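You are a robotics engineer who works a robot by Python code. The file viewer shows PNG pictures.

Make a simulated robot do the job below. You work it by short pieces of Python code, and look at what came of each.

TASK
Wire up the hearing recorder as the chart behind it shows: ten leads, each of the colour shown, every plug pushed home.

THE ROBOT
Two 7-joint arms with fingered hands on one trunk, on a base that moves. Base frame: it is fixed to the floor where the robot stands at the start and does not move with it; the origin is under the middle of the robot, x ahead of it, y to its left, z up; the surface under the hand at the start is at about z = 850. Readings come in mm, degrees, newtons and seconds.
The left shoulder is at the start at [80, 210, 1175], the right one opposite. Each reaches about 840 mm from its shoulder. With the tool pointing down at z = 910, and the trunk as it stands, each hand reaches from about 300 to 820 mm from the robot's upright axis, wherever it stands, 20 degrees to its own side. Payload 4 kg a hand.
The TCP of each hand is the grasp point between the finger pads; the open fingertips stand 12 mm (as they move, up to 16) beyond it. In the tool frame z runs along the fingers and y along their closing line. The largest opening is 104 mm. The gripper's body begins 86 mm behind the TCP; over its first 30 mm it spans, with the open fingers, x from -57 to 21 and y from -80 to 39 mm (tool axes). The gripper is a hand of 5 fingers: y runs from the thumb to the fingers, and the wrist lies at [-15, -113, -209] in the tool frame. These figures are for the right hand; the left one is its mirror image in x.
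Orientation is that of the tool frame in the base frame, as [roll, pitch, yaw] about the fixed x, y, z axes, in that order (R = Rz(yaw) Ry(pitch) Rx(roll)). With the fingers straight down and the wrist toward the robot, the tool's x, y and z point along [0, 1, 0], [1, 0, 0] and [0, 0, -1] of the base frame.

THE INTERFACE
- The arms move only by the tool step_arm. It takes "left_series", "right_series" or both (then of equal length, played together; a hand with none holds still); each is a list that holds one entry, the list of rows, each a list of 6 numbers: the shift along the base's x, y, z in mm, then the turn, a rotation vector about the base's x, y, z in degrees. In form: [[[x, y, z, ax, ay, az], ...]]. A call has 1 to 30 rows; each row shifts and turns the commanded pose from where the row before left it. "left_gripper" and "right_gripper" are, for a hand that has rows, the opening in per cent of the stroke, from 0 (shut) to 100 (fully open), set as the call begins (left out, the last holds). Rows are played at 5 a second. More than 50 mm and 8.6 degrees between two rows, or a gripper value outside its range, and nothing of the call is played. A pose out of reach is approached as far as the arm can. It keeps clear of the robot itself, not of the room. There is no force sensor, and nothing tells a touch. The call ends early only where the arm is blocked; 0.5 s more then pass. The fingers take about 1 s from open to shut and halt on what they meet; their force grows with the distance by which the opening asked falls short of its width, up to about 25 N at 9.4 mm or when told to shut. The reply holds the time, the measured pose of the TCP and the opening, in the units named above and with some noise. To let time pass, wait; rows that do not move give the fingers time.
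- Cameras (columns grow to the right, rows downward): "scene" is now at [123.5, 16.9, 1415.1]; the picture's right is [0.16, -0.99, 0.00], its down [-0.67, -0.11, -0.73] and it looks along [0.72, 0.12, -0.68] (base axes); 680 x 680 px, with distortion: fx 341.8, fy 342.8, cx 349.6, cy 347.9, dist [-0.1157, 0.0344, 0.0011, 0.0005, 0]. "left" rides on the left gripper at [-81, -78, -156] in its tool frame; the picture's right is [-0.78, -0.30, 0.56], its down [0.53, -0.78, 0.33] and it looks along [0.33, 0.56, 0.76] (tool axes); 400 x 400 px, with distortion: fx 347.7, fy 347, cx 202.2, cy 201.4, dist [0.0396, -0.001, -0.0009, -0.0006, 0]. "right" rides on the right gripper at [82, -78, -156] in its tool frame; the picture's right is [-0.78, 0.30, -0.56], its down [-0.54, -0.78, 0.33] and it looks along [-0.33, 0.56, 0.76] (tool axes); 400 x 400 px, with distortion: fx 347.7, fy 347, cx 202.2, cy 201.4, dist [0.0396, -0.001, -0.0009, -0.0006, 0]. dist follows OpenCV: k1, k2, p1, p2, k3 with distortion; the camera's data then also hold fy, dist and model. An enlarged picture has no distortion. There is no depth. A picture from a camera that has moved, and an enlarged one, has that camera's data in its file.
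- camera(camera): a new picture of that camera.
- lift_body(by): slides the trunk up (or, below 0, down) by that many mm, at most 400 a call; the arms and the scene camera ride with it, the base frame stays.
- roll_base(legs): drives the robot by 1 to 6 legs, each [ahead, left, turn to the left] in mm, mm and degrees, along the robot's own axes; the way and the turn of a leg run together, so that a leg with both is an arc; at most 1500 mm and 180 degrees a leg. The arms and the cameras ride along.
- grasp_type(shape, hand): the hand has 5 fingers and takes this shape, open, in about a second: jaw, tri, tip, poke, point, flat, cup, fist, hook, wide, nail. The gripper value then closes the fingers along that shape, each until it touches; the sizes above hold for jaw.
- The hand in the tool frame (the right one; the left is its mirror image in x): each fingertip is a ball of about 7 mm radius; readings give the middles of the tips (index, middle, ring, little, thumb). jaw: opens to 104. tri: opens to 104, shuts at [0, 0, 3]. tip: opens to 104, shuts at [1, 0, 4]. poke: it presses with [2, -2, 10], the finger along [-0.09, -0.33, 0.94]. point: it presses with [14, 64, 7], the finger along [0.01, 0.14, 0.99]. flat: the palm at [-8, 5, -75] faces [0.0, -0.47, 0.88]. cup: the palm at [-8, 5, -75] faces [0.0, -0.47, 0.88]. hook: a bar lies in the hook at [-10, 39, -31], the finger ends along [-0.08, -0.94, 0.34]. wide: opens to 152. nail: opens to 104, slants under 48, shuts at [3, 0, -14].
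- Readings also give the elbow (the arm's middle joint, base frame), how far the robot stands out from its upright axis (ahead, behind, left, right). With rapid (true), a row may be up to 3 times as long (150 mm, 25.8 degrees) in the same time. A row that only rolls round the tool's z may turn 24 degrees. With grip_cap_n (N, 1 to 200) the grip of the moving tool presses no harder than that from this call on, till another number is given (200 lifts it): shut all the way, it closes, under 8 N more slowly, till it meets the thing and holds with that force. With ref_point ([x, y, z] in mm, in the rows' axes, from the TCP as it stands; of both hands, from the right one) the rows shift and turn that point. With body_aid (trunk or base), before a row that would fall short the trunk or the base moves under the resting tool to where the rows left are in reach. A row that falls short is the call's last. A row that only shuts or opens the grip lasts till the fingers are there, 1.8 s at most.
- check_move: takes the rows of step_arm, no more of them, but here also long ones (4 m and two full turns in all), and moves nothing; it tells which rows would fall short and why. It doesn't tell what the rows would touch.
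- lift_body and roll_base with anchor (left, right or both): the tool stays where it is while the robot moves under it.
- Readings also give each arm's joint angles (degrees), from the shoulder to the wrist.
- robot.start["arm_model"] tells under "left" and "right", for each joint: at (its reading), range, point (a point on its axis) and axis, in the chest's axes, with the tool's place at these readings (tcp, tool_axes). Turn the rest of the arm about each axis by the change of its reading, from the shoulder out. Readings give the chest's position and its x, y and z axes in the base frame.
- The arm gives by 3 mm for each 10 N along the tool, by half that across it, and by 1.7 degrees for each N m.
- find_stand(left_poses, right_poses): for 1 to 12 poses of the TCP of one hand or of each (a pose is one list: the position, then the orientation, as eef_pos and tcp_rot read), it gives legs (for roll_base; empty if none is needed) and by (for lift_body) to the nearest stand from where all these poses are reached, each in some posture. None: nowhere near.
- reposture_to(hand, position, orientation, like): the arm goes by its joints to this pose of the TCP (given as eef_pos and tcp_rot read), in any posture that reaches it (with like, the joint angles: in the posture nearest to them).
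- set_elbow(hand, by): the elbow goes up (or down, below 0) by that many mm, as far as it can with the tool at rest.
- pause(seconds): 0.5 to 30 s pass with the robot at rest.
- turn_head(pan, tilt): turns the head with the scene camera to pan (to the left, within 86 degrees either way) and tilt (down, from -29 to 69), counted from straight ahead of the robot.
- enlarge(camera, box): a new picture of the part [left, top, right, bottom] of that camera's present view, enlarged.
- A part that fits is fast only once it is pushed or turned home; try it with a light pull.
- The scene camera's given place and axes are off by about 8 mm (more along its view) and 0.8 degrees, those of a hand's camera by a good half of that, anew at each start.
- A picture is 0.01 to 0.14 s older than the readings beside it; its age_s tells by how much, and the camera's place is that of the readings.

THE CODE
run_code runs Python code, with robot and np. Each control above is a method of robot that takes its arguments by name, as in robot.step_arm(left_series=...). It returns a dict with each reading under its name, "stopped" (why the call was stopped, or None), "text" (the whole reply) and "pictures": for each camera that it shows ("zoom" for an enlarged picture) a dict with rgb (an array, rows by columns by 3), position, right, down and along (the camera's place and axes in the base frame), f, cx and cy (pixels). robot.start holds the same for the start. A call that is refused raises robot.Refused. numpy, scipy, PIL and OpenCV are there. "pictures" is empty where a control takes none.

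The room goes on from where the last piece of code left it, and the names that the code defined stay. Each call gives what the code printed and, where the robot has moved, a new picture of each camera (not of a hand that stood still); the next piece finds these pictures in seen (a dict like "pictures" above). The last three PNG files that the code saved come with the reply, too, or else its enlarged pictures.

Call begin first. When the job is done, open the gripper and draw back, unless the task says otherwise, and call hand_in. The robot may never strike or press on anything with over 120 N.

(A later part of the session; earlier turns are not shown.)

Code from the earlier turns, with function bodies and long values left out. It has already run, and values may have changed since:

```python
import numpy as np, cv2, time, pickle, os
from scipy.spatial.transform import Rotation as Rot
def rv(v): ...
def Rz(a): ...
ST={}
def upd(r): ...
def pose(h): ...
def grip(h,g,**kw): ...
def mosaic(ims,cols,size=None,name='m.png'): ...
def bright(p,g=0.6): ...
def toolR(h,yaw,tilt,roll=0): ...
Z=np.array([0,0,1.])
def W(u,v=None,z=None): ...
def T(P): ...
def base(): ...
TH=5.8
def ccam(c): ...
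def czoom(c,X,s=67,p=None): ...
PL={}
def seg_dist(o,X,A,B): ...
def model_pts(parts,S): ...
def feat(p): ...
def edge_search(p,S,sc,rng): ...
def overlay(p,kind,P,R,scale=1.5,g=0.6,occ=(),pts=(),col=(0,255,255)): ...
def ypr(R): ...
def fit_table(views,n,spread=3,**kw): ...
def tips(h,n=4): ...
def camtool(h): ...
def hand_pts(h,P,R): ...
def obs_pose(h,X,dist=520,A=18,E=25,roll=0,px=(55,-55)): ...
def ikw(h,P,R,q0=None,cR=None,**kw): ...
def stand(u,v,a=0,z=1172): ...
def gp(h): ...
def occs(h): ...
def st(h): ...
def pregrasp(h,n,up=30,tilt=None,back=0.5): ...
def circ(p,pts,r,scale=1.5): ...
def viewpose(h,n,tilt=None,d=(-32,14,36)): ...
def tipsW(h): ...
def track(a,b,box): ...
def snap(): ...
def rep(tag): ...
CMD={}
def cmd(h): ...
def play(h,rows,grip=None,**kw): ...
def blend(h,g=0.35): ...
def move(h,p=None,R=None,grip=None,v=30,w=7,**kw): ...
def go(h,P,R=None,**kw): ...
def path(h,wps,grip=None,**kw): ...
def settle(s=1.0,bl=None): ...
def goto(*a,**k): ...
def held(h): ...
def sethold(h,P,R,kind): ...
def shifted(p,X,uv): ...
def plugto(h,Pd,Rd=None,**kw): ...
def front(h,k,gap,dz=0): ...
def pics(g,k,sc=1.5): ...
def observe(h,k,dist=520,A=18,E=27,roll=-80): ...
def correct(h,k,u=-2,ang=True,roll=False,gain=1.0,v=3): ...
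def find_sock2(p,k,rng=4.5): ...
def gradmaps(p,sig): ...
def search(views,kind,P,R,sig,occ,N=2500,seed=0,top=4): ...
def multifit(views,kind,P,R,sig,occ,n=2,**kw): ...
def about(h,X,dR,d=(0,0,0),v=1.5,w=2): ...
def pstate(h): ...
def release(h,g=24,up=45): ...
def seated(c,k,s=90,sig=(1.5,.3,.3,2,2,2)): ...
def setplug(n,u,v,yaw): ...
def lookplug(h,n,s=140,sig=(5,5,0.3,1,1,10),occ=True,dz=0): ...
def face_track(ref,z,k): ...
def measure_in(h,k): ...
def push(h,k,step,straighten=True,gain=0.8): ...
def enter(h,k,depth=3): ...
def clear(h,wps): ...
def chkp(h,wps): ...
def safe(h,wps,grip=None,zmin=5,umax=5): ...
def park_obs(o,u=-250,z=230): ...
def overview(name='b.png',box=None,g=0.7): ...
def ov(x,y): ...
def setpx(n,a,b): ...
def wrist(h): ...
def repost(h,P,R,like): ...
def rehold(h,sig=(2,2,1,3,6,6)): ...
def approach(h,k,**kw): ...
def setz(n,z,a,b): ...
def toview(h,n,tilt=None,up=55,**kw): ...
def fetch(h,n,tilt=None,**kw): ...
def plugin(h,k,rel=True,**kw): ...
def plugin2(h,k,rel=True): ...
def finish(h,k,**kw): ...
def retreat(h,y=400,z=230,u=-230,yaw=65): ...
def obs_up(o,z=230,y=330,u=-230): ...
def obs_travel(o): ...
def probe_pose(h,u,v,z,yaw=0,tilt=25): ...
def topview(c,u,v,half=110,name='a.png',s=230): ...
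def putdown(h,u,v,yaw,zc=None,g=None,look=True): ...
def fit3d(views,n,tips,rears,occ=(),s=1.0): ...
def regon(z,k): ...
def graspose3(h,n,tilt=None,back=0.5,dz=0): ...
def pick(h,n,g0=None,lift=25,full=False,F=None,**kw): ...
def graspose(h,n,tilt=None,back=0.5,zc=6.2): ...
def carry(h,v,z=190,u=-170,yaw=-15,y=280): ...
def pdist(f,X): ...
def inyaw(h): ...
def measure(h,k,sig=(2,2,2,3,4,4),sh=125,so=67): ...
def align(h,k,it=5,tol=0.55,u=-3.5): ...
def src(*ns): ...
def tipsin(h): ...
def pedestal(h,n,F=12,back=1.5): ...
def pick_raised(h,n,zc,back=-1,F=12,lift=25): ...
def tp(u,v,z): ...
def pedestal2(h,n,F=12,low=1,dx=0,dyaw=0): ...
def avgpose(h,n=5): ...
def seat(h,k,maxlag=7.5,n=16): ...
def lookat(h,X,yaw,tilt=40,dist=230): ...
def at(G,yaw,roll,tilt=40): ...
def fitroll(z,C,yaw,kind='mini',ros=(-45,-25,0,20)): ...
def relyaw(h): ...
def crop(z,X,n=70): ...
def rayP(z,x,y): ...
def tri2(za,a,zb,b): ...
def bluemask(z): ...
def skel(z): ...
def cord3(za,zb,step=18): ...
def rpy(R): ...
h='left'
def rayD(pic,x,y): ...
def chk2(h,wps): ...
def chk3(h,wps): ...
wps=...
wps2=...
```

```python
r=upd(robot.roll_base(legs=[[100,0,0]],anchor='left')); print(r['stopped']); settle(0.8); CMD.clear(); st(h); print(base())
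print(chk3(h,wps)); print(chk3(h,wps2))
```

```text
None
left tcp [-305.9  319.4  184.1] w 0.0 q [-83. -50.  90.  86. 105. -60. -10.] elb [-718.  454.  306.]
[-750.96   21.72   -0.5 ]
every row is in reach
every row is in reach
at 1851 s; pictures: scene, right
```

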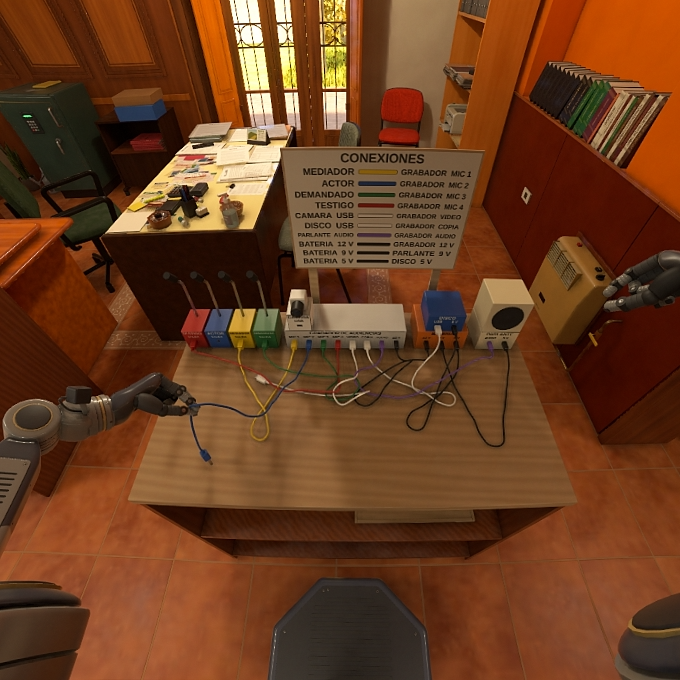

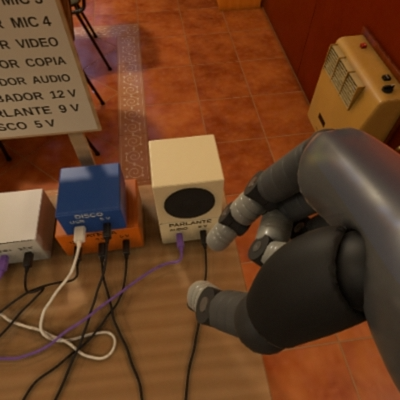

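```python
path(h,wps); settle(1.0,h); st(h)
P,R=pose(h); zs=czoom('scene',W(-300,270,20),170); zl=ccam('left')
mosaic([bright(zl),bright(zs)],2,size=680,name='a.png')
```

```text
left tcp [-325.8  214.1   42.5] w 0.0 q [-88. -40.  64.  98.  43. -41.  12.] elb [-695.  432.  280.]
at 1861 s; pictures: scene, left, a.png
```

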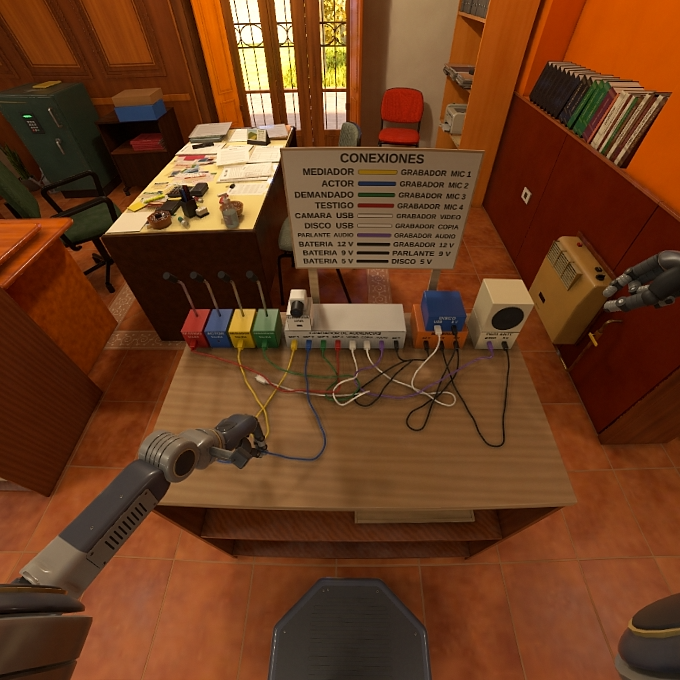

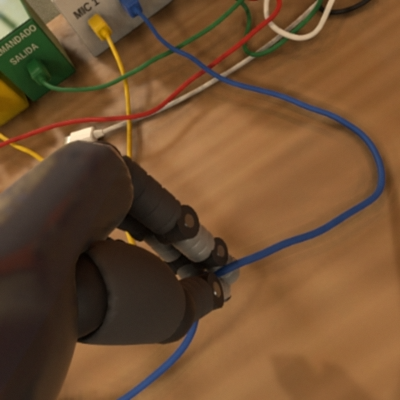

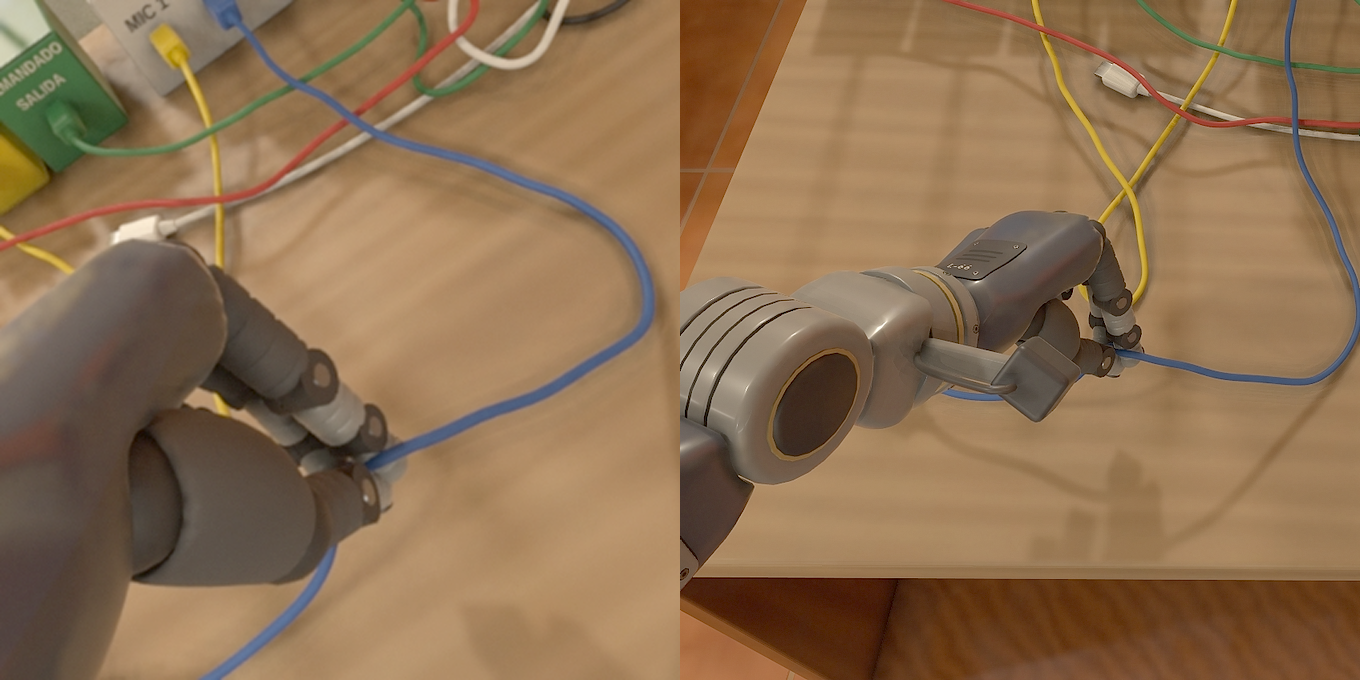

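```python
path(h,[(W(-322,212,22),None,4,3)]); settle(0.6)
grip(h,25); settle(0.8)
path(h,[(W(-322,212,70),None,8,3),(W(-300,300,230),toolR(h,TH-80,35),25,6)]); settle(0.8,h); st(h)
im=overview('b.png')
```

```text
left tcp [-298.9  298.1  228.7] w 27.1 q [-81. -52.  90. 109.  72. -56.  25.] elb [-725.  463.  320.]
at 1869 s; pictures: scene, left, b.png
```

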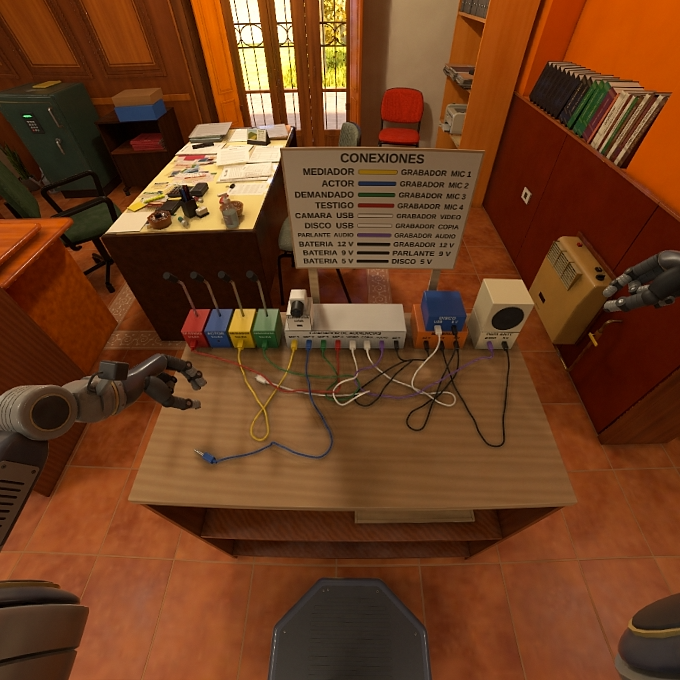

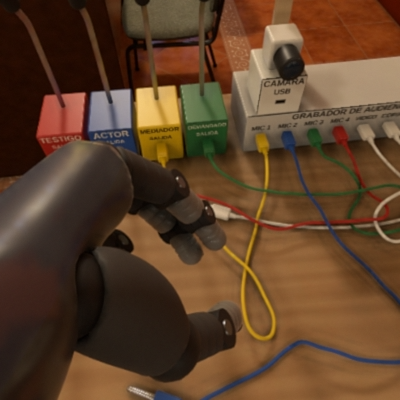

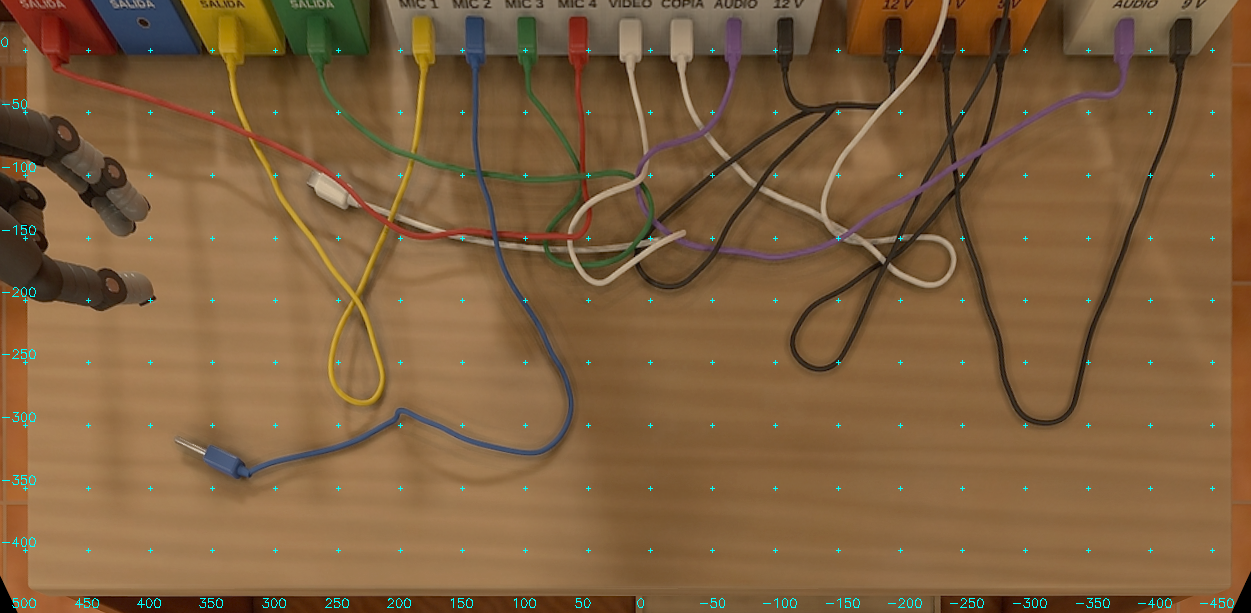

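```python
setpx('b2',(222,461),(178,439))
b=base(); Rn=toolR(h,TH-80,35)
wps=[(W(-320,230,340),Rn)]
if chk2(h,wps): path(h,wps); settle(0.5)
st(h)
Pt,Rt_=obs_pose('left',W(-15,b[1]-283,30),520,18,27,-80); print(T(Pt))
Pt=W(-290,b[1]+90,400)
r=repost(h,Pt,Rt_,[48,47,-50,94,94,-73,68]); st(h)
```

```text
b2 [-329.  342.] 63
3 every row is in reach
left fingertips at the last pose, as now bent (base frame): [[561.0, 347.0, 1197.0], [557.0, 362.0, 1186.0], [517.0, 400.0, 1226.0], [513.0, 412.0, 1225.0], [518.0, 344.0, 1192.0]]
left tcp [-319.   231.6  340.5] w 27.1 q [-95. -56. 111. 125.  69. -74.  50.] elb [-665.  476.  332.]
[-175.85   27.39  153.45]
Traceback (most recent call last):
  File "code260", line 8, in <module>
    r=repost(h,Pt,Rt_,[48,47,-50,94,94,-73,68]); st(h)
  File "code52", line 4, in repost
    r=upd(robot.reposture_to(hand=h,position=list(map(float,P)),orientation=R2rpy(R).tolist(),like=[float(a) for a in like])); settle(0.6); CMD.pop(h,None); st(h)
          ~~~~~~~~~~~~~~~~~~^^^^^^^^^^^^^^^^^^^^^^^^^^^^^^^^^^^^^^^^^^^^^^^^^^^^^^^^^^^^^^^^^^^^^^^^^^^^^^^^^^^^^^^^^^^^^^^^
Refused: it found no way there; nothing moved
at 1872 s; pictures: scene, left
```

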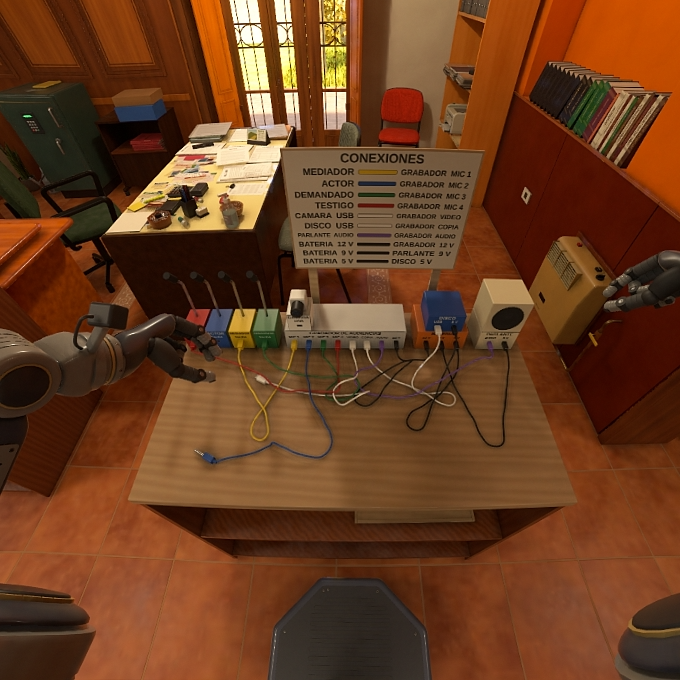

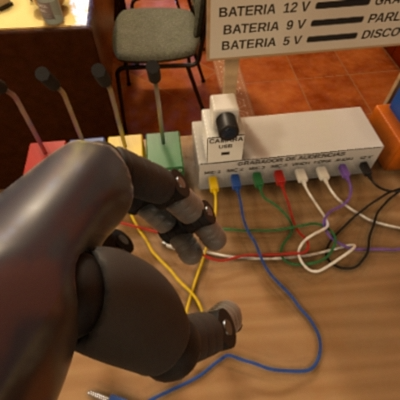

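```python
def FK(h,q):
    m=robot.start['arm_model'][h]; Rm=np.eye(3); t=np.zeros(3); pts=[]
    for i in range(7):
        a=np.array(m['axis'][i]); p=np.array(m['point'][i]); pts.append(Rm@p+t); Ri=rv(a/np.linalg.norm(a)*(q[i]-m['at'][i])); t=t+Rm@(p-Ri@p); Rm=Rm@Ri
    C=np.array(ST['chest axes']).T; c=np.array(ST['chest position']); Ta=np.array(m['tool_axes']).T
    Rr=C@Rm@Ta; u_,_,v_=np.linalg.svd(Rr)
    return c+C@(Rm@np.array(m['tcp'])+t),u_@v_,np.array([c+C@p for p in pts])
q0=np.array(ST['left_joint angles']); q1=np.array([48,47,-50,94,94,-73,68.])
P,R,_=FK('left',q0); print(T(P).round(),T(pose('left')[0]).round(),np.round(Rot.from_matrix(R.T@pose('left')[1]).as_rotvec(degrees=True),1))
for t in np.linspace(0,1,9):
    q=q0+t*(q1-q0); P,R,pts=FK('left',q); hp,r=hand_pts('left',P,R); print(q.round(),T(P).round(),'elb',T(pts[3]).round(),'low',round((T(hp)[:,2]-r).min()),'umax',round((T(hp)[:,0]+r).max()))
```

```text
[-322.  230.  342.] [-319.  232.  340.] [ 0.1  0.1 -0. ]
[-95. -56. 111. 125.  69. -74.  50.] [-322.  230.  342.] elb [-664.  474.  331.] low 326 umax -279
[-77. -43.  91. 121.  72. -74.  52.] [-368.  215.  253.] elb [-733.  425.  285.] low 231 umax -318
[-60. -30.  70. 117.  75. -74.  55.] [-392.  154.  223.] elb [-766.  355.  248.] low 179 umax -344
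[-42. -18.  50. 113.  78. -74.  57.] [-381.   85.  250.] elb [-757.  285.  221.] low 186 umax -335
[-24.  -5.  30. 109.  82. -74.  59.] [-348.   38.  316.] elb [-712.  236.  206.] low 232 umax -299
[ -6.   8.  10. 106.  85. -74.  61.] [-315.   19.  389.] elb [-647.  222.  204.] low 288 umax -259
[ 12.  21. -10. 102.  88. -73.  64.] [-292.   20.  441.] elb [-583.  250.  217.] low 340 umax -229
[ 30.  34. -30.  98.  91. -73.  66.] [-271.   38.  447.] elb [-541.  313.  245.] low 370 umax -206
[ 48.  47. -50.  94.  94. -73.  68.] [-249.   88.  404.] elb [-540.  394.  290.] low 345 umax -188
at 1872 s; pictures: none, as the robot has not moved
```

```python
for t in (0.2,0.38,0.55,0.72,0.86,1.0):
    q=q0+t*(q1-q0); P,R,_=FK('left',q)
    try: repost('left',P,R,q)
    except robot.Refused as e: print(t,e); break
    if np.abs(np.array(ST['left_joint angles'])-q).max()>40: print('other posture'); break
```

```text
left tcp [-387.9  181.3  227.6] w 27.1 q [-66. -34.  78. 119.  73. -76.  54.] elb [-757.  379.  257.]
left tcp [-380.5   84.6  253. ] w 27.1 q [-73. -42.  60. 114.  97. -45.  58.] elb [-743.  422.  285.]
left tcp [-335.1   28.1  347.1] w 27.1 q [-102.  -46.   72.  109.  129.  -29.   45.] elb [-640.  450.  298.]
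other posture
at 1878 s; pictures: scene, left
```

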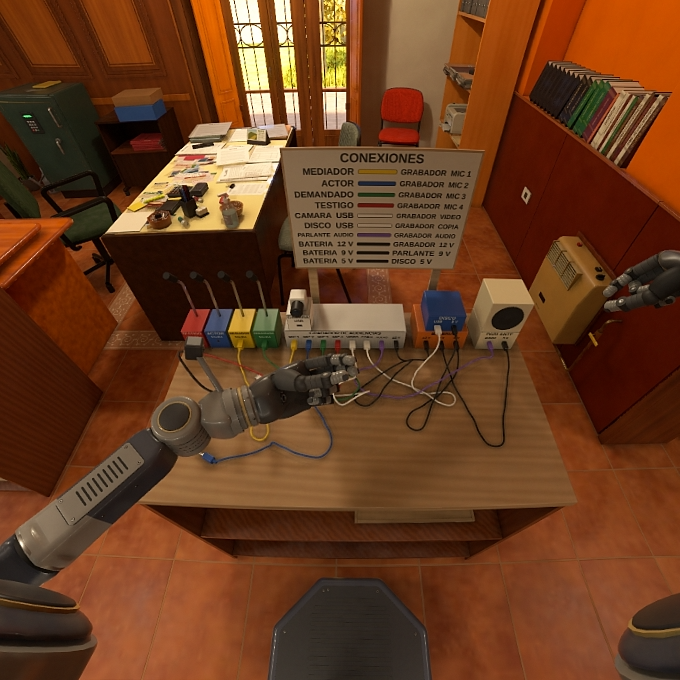

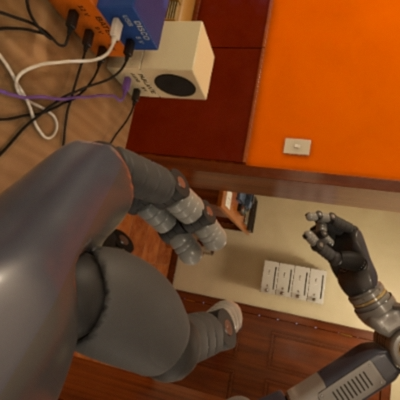

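```python
def tryrep(h,q):
    P,R,_=FK(h,q)
    try: repost(h,P,R,q); return True
    except robot.Refused as e: print(q,e); return False
for q in ([48,47,-50,94,94,-73,68],[25,37,-16,94,77,-92,66],[30,34,-30,98,91,-73,66],[60,40,-70,100,100,-60,60]):
    if tryrep('left',np.array(q,float)) and ST['left_joint angles'][1]>0: break
```

```text
[ 48.  47. -50.  94.  94. -73.  68.] it found no way there; nothing moved
[ 25.  37. -16.  94.  77. -92.  66.] it found no way there; nothing moved
[ 30.  34. -30.  98.  91. -73.  66.] it found no way there; nothing moved
[ 60.  40. -70. 100. 100. -60.  60.] it found no way there; nothing moved
at 1878 s; pictures: scene
```

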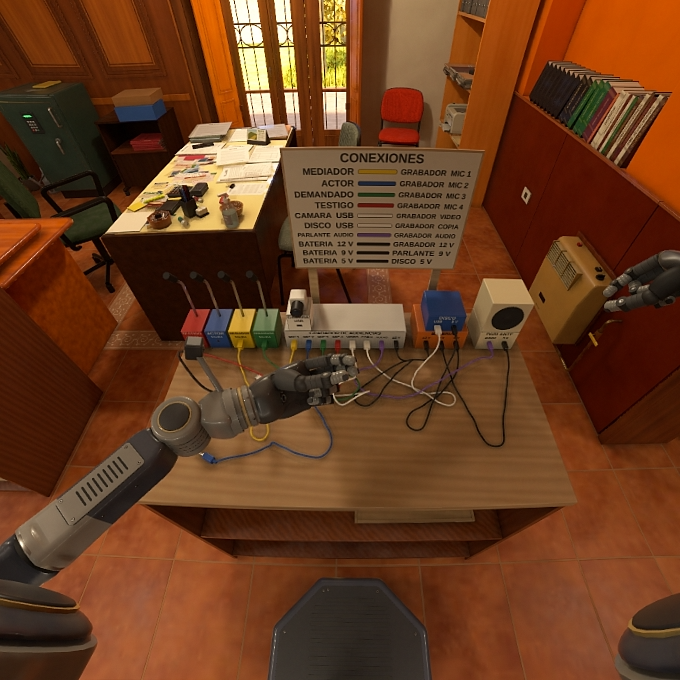

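```python
r=upd(robot.set_elbow(hand='left',by=-110)); CMD.clear(); settle(0.5); st('left')
for q in ([25,37,-16,94,77,-92,66],[48,47,-50,94,94,-73,68]):
    if tryrep('left',np.array(q,float)) and ST['left_joint angles'][1]>0: break
```

```text
left tcp [-334.6   27.3  346.7] w 27.1 q [-87.  -6.  88. 109.  87. -67.  61.] elb [-688.  263.  204.]
left tcp [-252.5   83.7  400.6] w 27.1 q [ 25.  37. -16.  95.  77. -92.  67.] elb [-520.  305.  251.]
at 1885 s; pictures: scene, left
```

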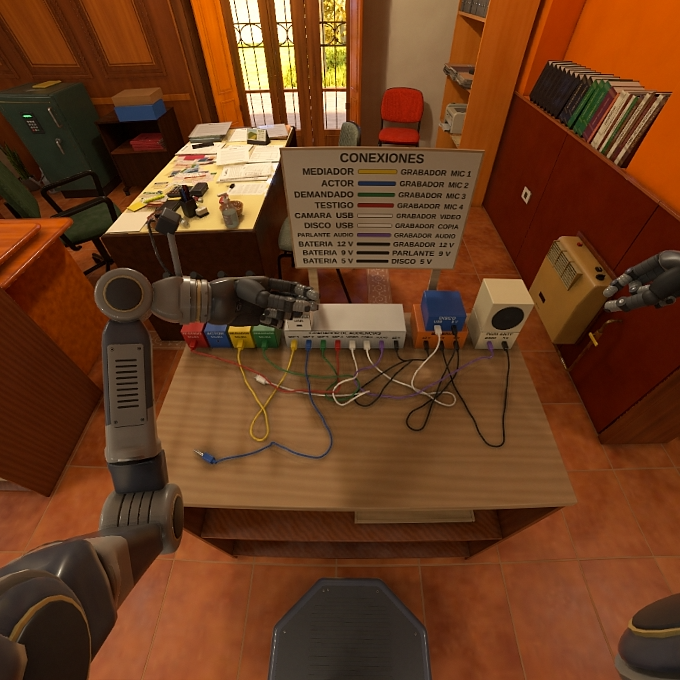

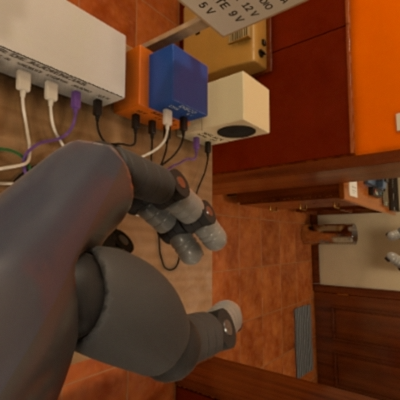

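```python
r=upd(robot.set_elbow(hand='left',by=35)); upd(robot.grasp_type(shape='tip',hand='left')); CMD.clear(); grip('left',20,grip_cap_n=200)
dz=-(-553-ST['trunk travel left (down, up)'][0]); print(dz)
upd(robot.lift_body(by=float(dz))); settle(0.6); CMD.clear()
goto(-738,445); st('left'); st('right'); print(ST['trunk travel left (down, up)'])
h='right'; k='CAM'; n='wl1'
im=overview('b.png')
print(T(PL[n]['P']),PL[n]['yaw']-TH)
```

```text
-179.0
base [-741.39  448.34   -0.5 ]
left tcp [-240.3  512.5  222. ] w 22.7 q [ 47.  46. -48.  95.  92. -75.  68.] elb [-530.  816.  104.]
right tcp [-229.9   46.5  229.5] w 21.9 q [ 71.  62. -38.  94.  67. -89.  35.] elb [-591.   -9.  169.]
[-554.0, 286.0]
[-69.   358.79   6.  ] 38.23569400563853
at 1896 s; pictures: scene, right, left, b.png
```

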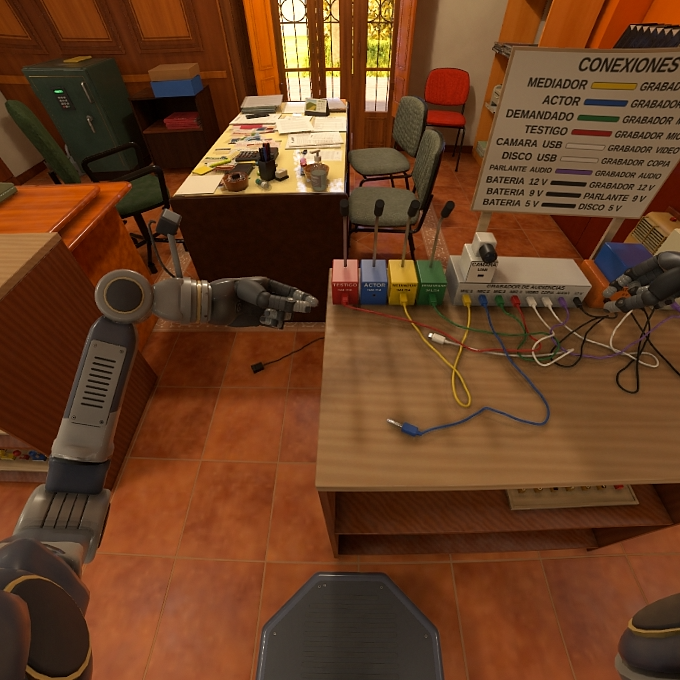

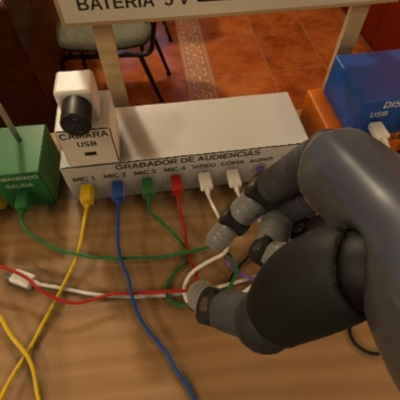

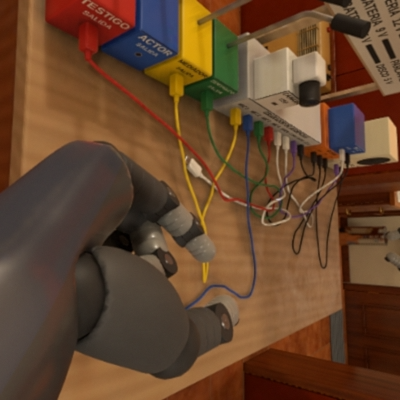

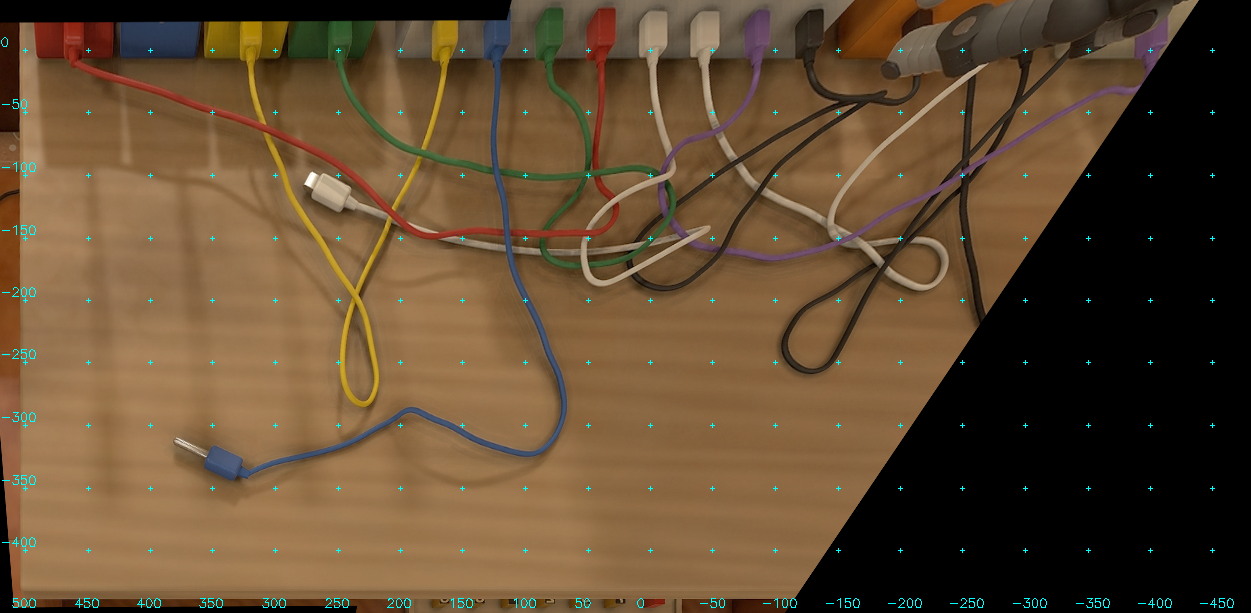

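```python
setpx('wl1',(332,191),(308,179))
Xc=W(-115,250,10)
za=czoom('scene',Xc,100); zb=czoom('left',Xc,130); zr=czoom('right',Xc,130)
def cmask(z,col):
    r=z['rgb'].astype(float); R_,G_,B_=r[...,0],r[...,1],r[...,2]
    if col=='red': return (R_>G_*2.3)&(R_>70)
    if col=='yellow': return (G_>B_*2.6)&(G_>R_*0.68)&(R_>90)
    if col=='green': return (G_>R_*1.05)
    return bluemask(z)
def skelc(z,col):
    m=cmask(z,col).astype(np.uint8); m=cv2.morphologyEx(m,cv2.MORPH_OPEN,np.ones((2,2))); D=cv2.GaussianBlur(cv2.distanceTransform(m,cv2.DIST_L2,5),(0,0),0.8)
    mx=cv2.dilate(D,np.ones((3,3))); ys,xs=np.nonzero((D>1)&(D<9)&(D>mx-0.35)); return np.c_[xs,ys].astype(float)
def cordc(za,zb,col,step=30,zr=(-10,60)):
    A=skelc(za,col); B=skelc(zb,col); out=[]; used=[]
    for a in A[np.argsort(A[:,0])]:
        if used and min(np.linalg.norm(np.array(used)-a,axis=1))<step: continue
        a=A[np.linalg.norm(A-a,axis=1)<3].mean(0); used.append(a)
        r=[tri2(za,a,zb,b) for b in B[::2]]; r=[x for x in r if zr[0]<T(x[0])[2]<zr[1]]
        if r:
            i=int(np.argmin([x[1] for x in r]))
            if r[i][1]<1: out.append(T(r[i][0]))
    return np.array(out)
print(cordc(za,zb,'red').round()); print(cordc(za,zr,'yellow').round())
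f=lookplug('scene','wl1',s=67)
mosaic([bright(za),bright(zb),bright(zr)],3,size=520,name='a.png')
```

```text
wl1 [-113.  254.] 63
[[ -66.  357.   24.]
 [ -68.  347.   24.]
 [ -75.  338.   27.]
 [ -77.  329.   26.]
 [ -84.  320.   30.]
 [ -86.  311.   28.]
 [ -95.  303.   33.]
 [ -98.  294.   31.]
 [-123.  292.   54.]
 [-114.  279.   40.]
 [-101.  264.   22.]
 [ -98.  253.   13.]
 [ -96.  242.    5.]
 [-108.  236.   11.]
 [-121.  232.   18.]
 [-132.  226.   22.]
 [-160.  230.   46.]
 [-140.  210.   16.]
 [-156.  208.   27.]
 [-154.  196.   17.]
 [-147.  182.    5.]
 [-152.  175.    9.]
 [-151.  165.   10.]
 [-149.  155.    9.]]
[[-159.  266.   13.]
 [-167.  260.   12.]
 [-176.  255.   11.]
 [-183.  249.   11.]
 [-191.  244.   10.]
 [-185.  231.    1.]
 [-194.  236.   28.]
 [-163.  221.    4.]
 [-191.  235.   52.]
 [-140.  209.    5.]
 [-124.  204.    5.]
 [-114.  198.    7.]
 [-104.  192.   11.]
 [ -88.  186.   17.]
 [ -77.  183.   20.]
 [ -65.  180.   25.]
 [ -51.  178.   28.]]
wl1 C [-113.3  254.6    4.7] ypr [62.4 -0.1  0.8] q [0.96] [157] moved [-0.5  0.2 -0. ]
at 1896 s; pictures: a.png
```

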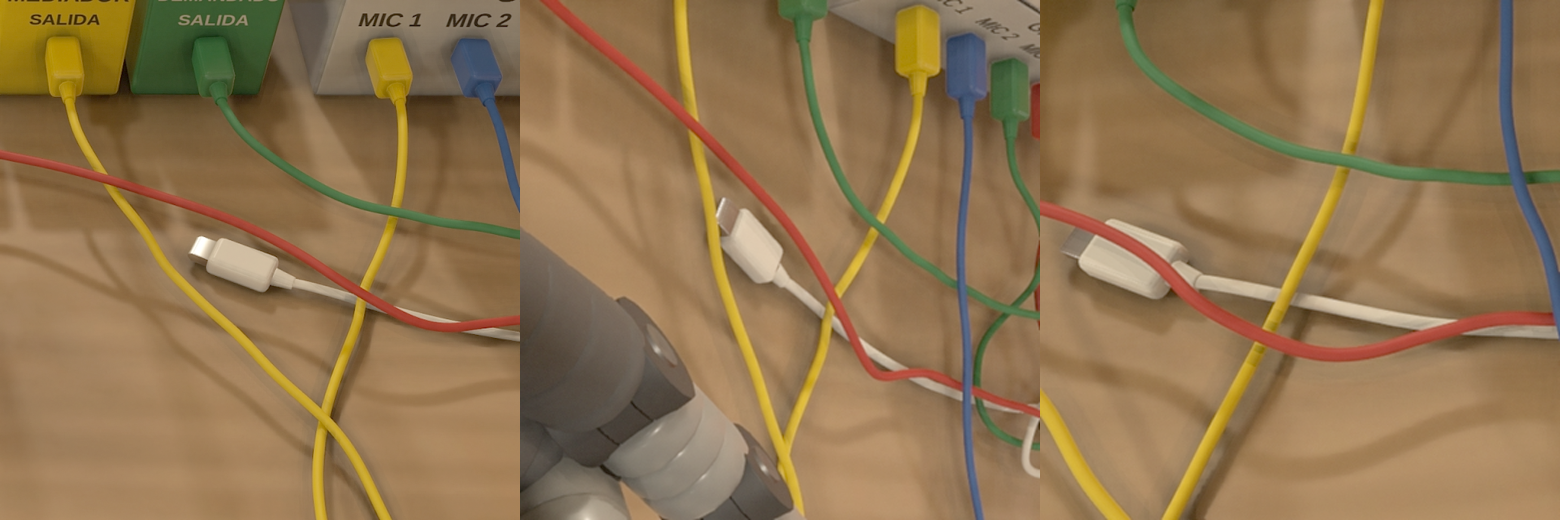

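```python
h='right'; Rr=toolR(h,TH+3,25)
grip(h,0,grip_cap_n=5); settle(0.5)
wps=[(W(-170,200,140),toolR(h,TH+20,30)),(W(-143,252,60),Rr,20,6),(W(-143,252,23),Rr,8,5)]
print(clear(h,wps+[(W(-78,246,23),Rr)]))
safe(h,wps); settle(0.7,h); st(h); print(T(tipsW(h)).round(1))
za=czoom('scene',Xc,100); zb=czoom('left',Xc,130); zr=czoom('right',pose(h)[0],260)
mosaic([bright(za),bright(zb),bright(zr)],3,size=520,name='a.png')
```

```text
(35, -40)
right tcp [-143.9  250.1   24.5] w 0.0 q [  18.   51.  -62.   78.   -1. -108.  127.] elb [-451.  151.  129.]
[[-140.   247.1   21.8]
 [-176.   252.2   71.7]
 [-193.6  252.1   71. ]
 [-206.9  252.8   71.6]
 [-143.1  257.1   21.8]]
at 1904 s; pictures: scene, right, a.png
```

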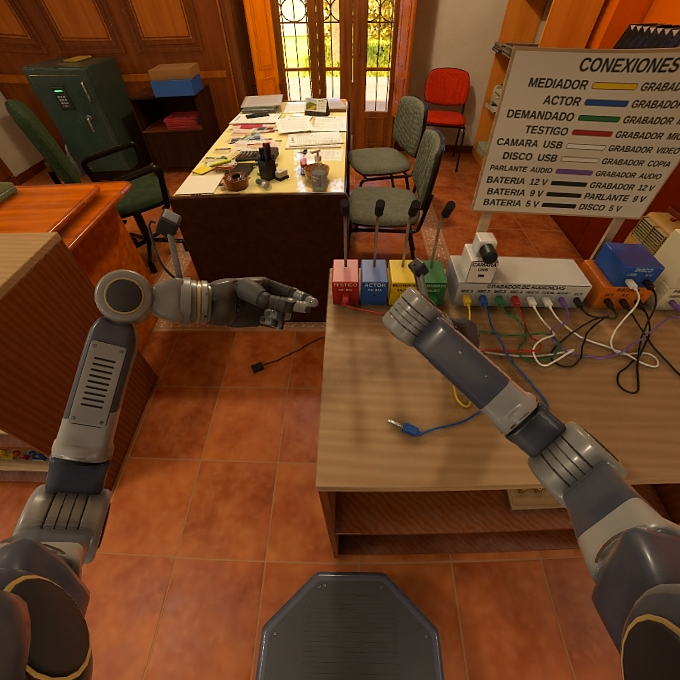

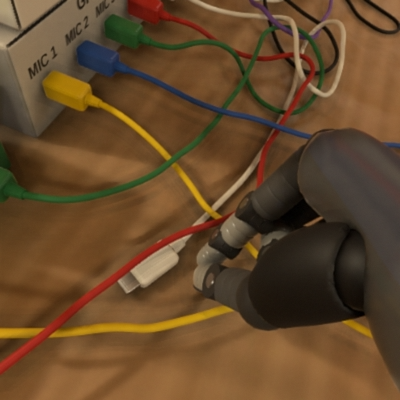

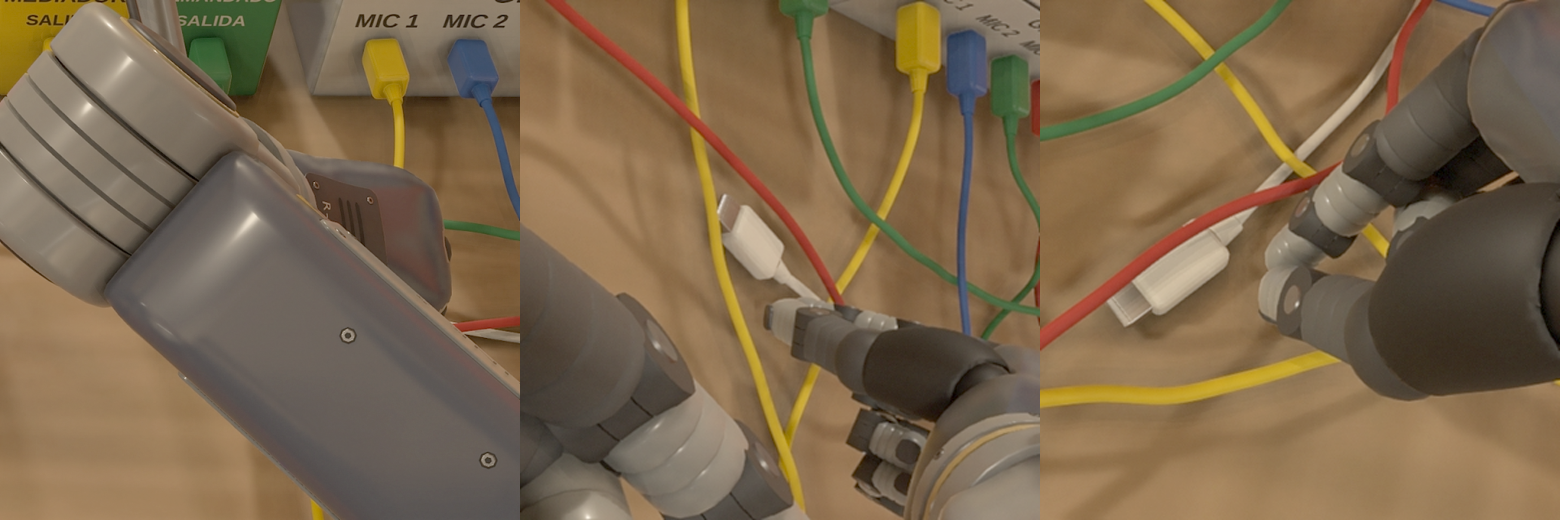

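```python
path(h,[(W(-143,252,20.5),Rr,3,5),(W(-78,250,20.5),Rr,4,5)]); settle(0.8)
zb1=czoom('left',Xc,130); zr1=czoom('right',pose(h)[0],260)
path(h,[(W(-110,252,21),Rr,4,5),(W(-125,252,70),Rr,10,5)]); settle(1.0,h)
zb2=czoom('left',Xc,130); zr2=czoom('right',Xc,260)
mosaic([bright(zb1),bright(zr1),bright(zb2),bright(zr2)],4,size=400,name='a.png')
```

```text
at 1913 s; pictures: scene, right, a.png
```

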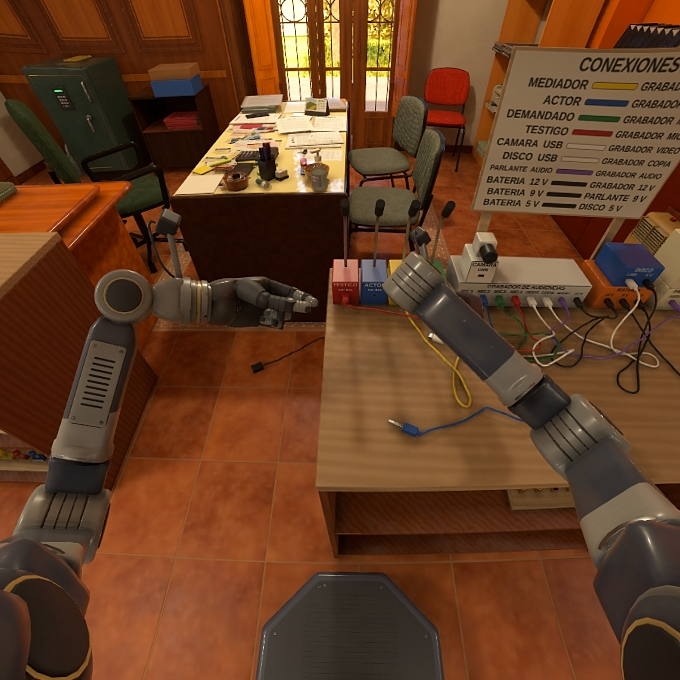

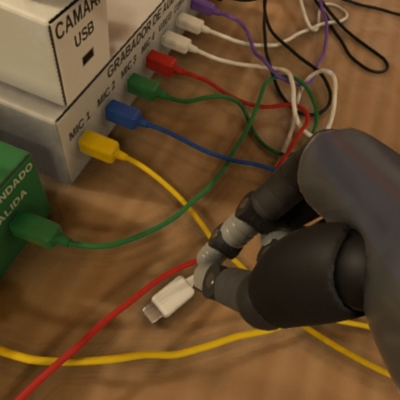

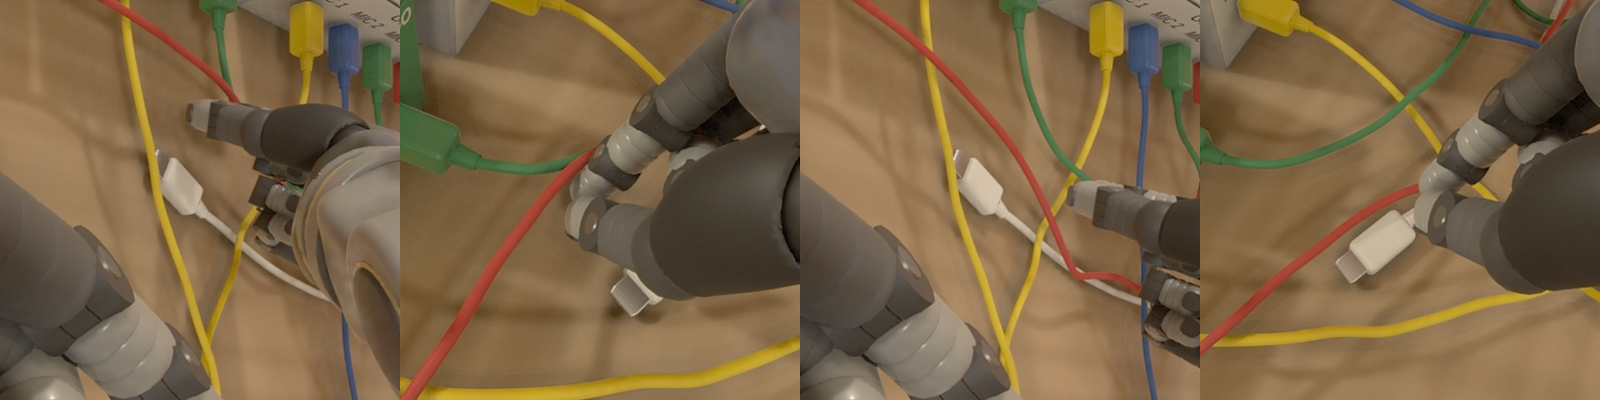

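```python
n='wl1'; grip(h,28,grip_cap_n=200)
P,R=viewpose(h,n); safe(h,[(W(-170,240,110),toolR(h,TH+30,35),20,6),(P+Z*35,R,20,6),(P+Z*8,R,10,5)]); settle(0.8,h); st(h)
f=lookplug(h,n); za=czoom('scene',Xc,100); zb=czoom('left',Xc,130); zr=czoom('right',PL[n]['P'],200)
Rp=Rz(PL[n]['yaw']); C=PL[n]['P']
for col in('red','yellow'):
    c=cordc(zr,zb,col,step=25,zr=(0,40)); print(col,[(((W(*x)-C)@Rp)+[0,0,4.7]).round().tolist() for x in c])
mosaic([f['im'],bright(zb),bright(zr)],3,size=520,name='a.png')
```

```text
right tcp [-140.6  229.2   53.5] w 29.7 q [ 62.  45. -74.  96.  34. -53.  65.] elb [-581.   46.  108.]
wl1 C [-112.7  251.9    4.7] ypr [62.3 -0.1  0.1] q [0.82] [153] moved [ 0.5 -2.7 -0. ]
red [[78.0, -12.0, 24.0], [68.0, -12.0, 24.0], [57.0, -13.0, 25.0], [48.0, -14.0, 24.0], [38.0, -13.0, 24.0], [29.0, -14.0, 24.0], [19.0, -13.0, 26.0], [10.0, -13.0, 24.0], [1.0, -12.0, 23.0], [-8.0, -10.0, 22.0], [-16.0, -9.0, 22.0], [-25.0, -4.0, 22.0], [-33.0, -1.0, 23.0], [-40.0, 0.0, 21.0], [-48.0, 2.0, 20.0]]
yellow [[72.0, -1.0, 24.0], [64.0, 4.0, 22.0], [55.0, 10.0, 21.0], [47.0, 15.0, 20.0], [39.0, 21.0, 18.0], [32.0, 27.0, 17.0], [25.0, 31.0, 15.0], [17.0, 35.0, 15.0], [9.0, 39.0, 13.0], [2.0, 42.0, 13.0], [-13.0, 52.0, 38.0], [-18.0, 54.0, 33.0], [-19.0, 52.0, 10.0], [-26.0, 56.0, 10.0], [-53.0, 51.0, 0.0], [-52.0, 44.0, 1.0], [-51.0, 6.0, 4.0], [-49.0, -11.0, 3.0], [-48.0, -30.0, 10.0], [-39.0, -87.0, 25.0], [-49.0, -40.0, 11.0], [-49.0, -53.0, 14.0]]
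at 1918 s; pictures: scene, right, a.png
```

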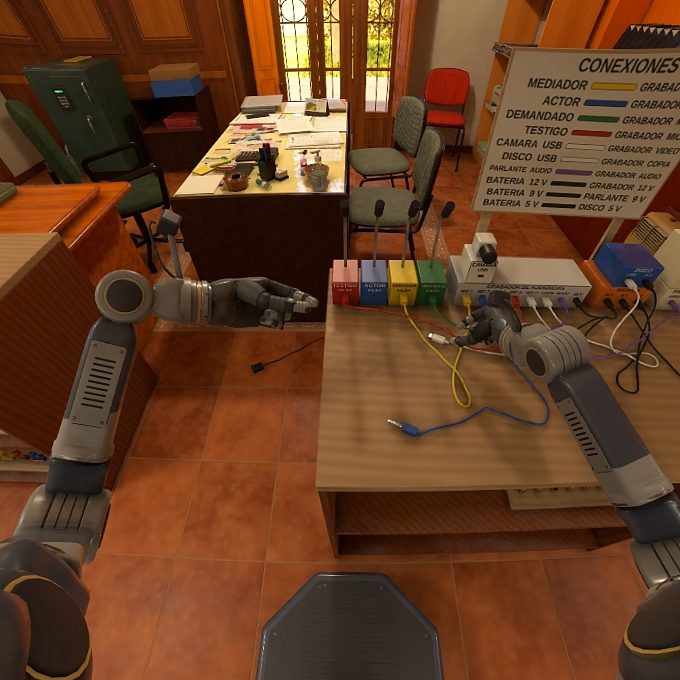

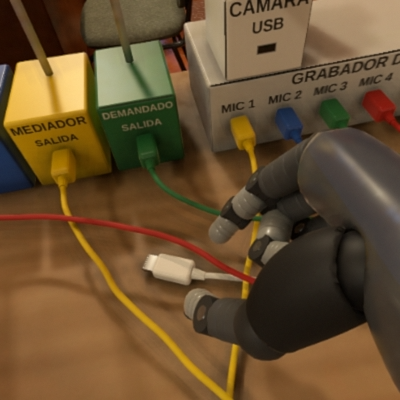

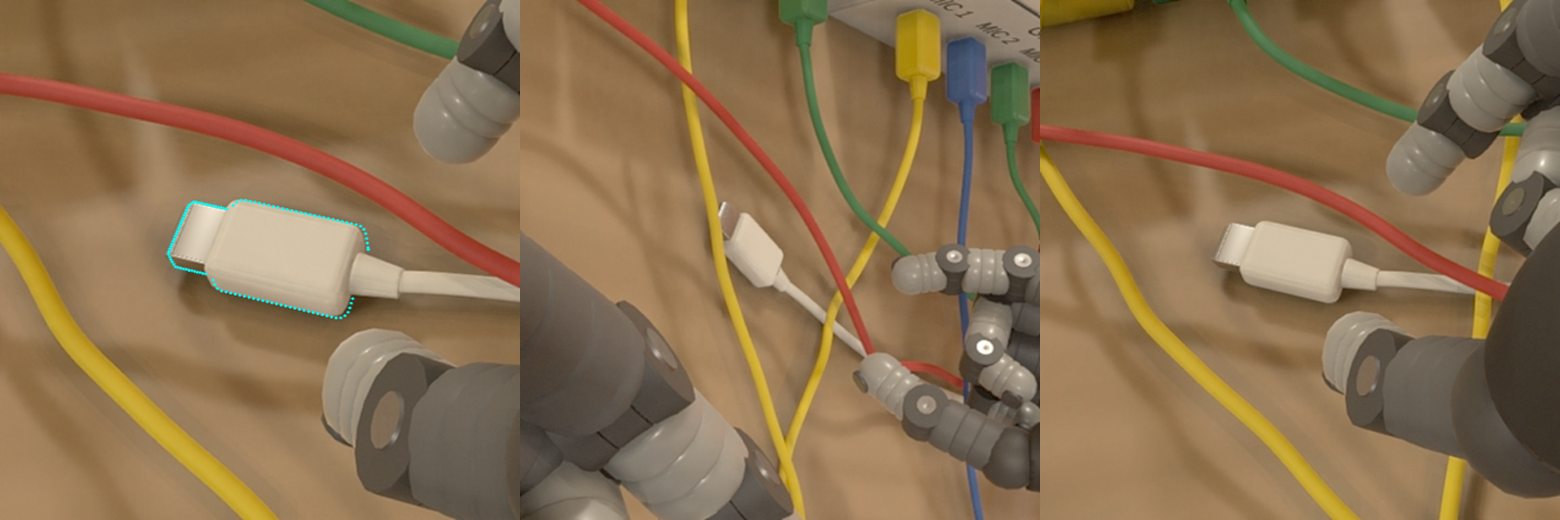

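```python
Pg,Rg=graspose(h,n,back=1.5,zc=5.5); ex,ey=Rp[:,0],Rp[:,1]
grip(h,0,grip_cap_n=5); settle(0.5)
wps=[(Pg+ex*18+ey*7+Z*38,Rg,10,4),(Pg+ex*26+ey*6+Z*17,Rg,4,4),(Pg+ex*38+ey*4+Z*2.5,Rg,3,4)]
print(clear(h,wps)); path(h,wps); settle(0.7)
print('tips',((tipsW(h)[[0,4]]-C)@Rp+[0,0,4.7]).round(1).tolist())
z1=czoom('right',C+ex*15,200); b1=czoom('left',Xc,110)
grip(h,28,grip_cap_n=200); settle(0.6); path(h,[(Pg+ex*37+Z*2.2,Rg,2,4)]); settle(0.7)
print('tips',((tipsW(h)[[0,4]]-C)@Rp+[0,0,4.7]).round(1).tolist())
z2=czoom('right',C+ex*15,200); b2=czoom('left',Xc,110)
mosaic([bright(z1),bright(b1),bright(z2),bright(b2)],4,size=400,name='a.png')
```

```text
(8, -75)
tips [[39.0, 2.0, 10.6], [36.5, 12.7, 8.3]]
tips [[37.2, -21.2, 8.6], [35.8, 22.4, 6.7]]
at 1929 s; pictures: scene, right, a.png
```

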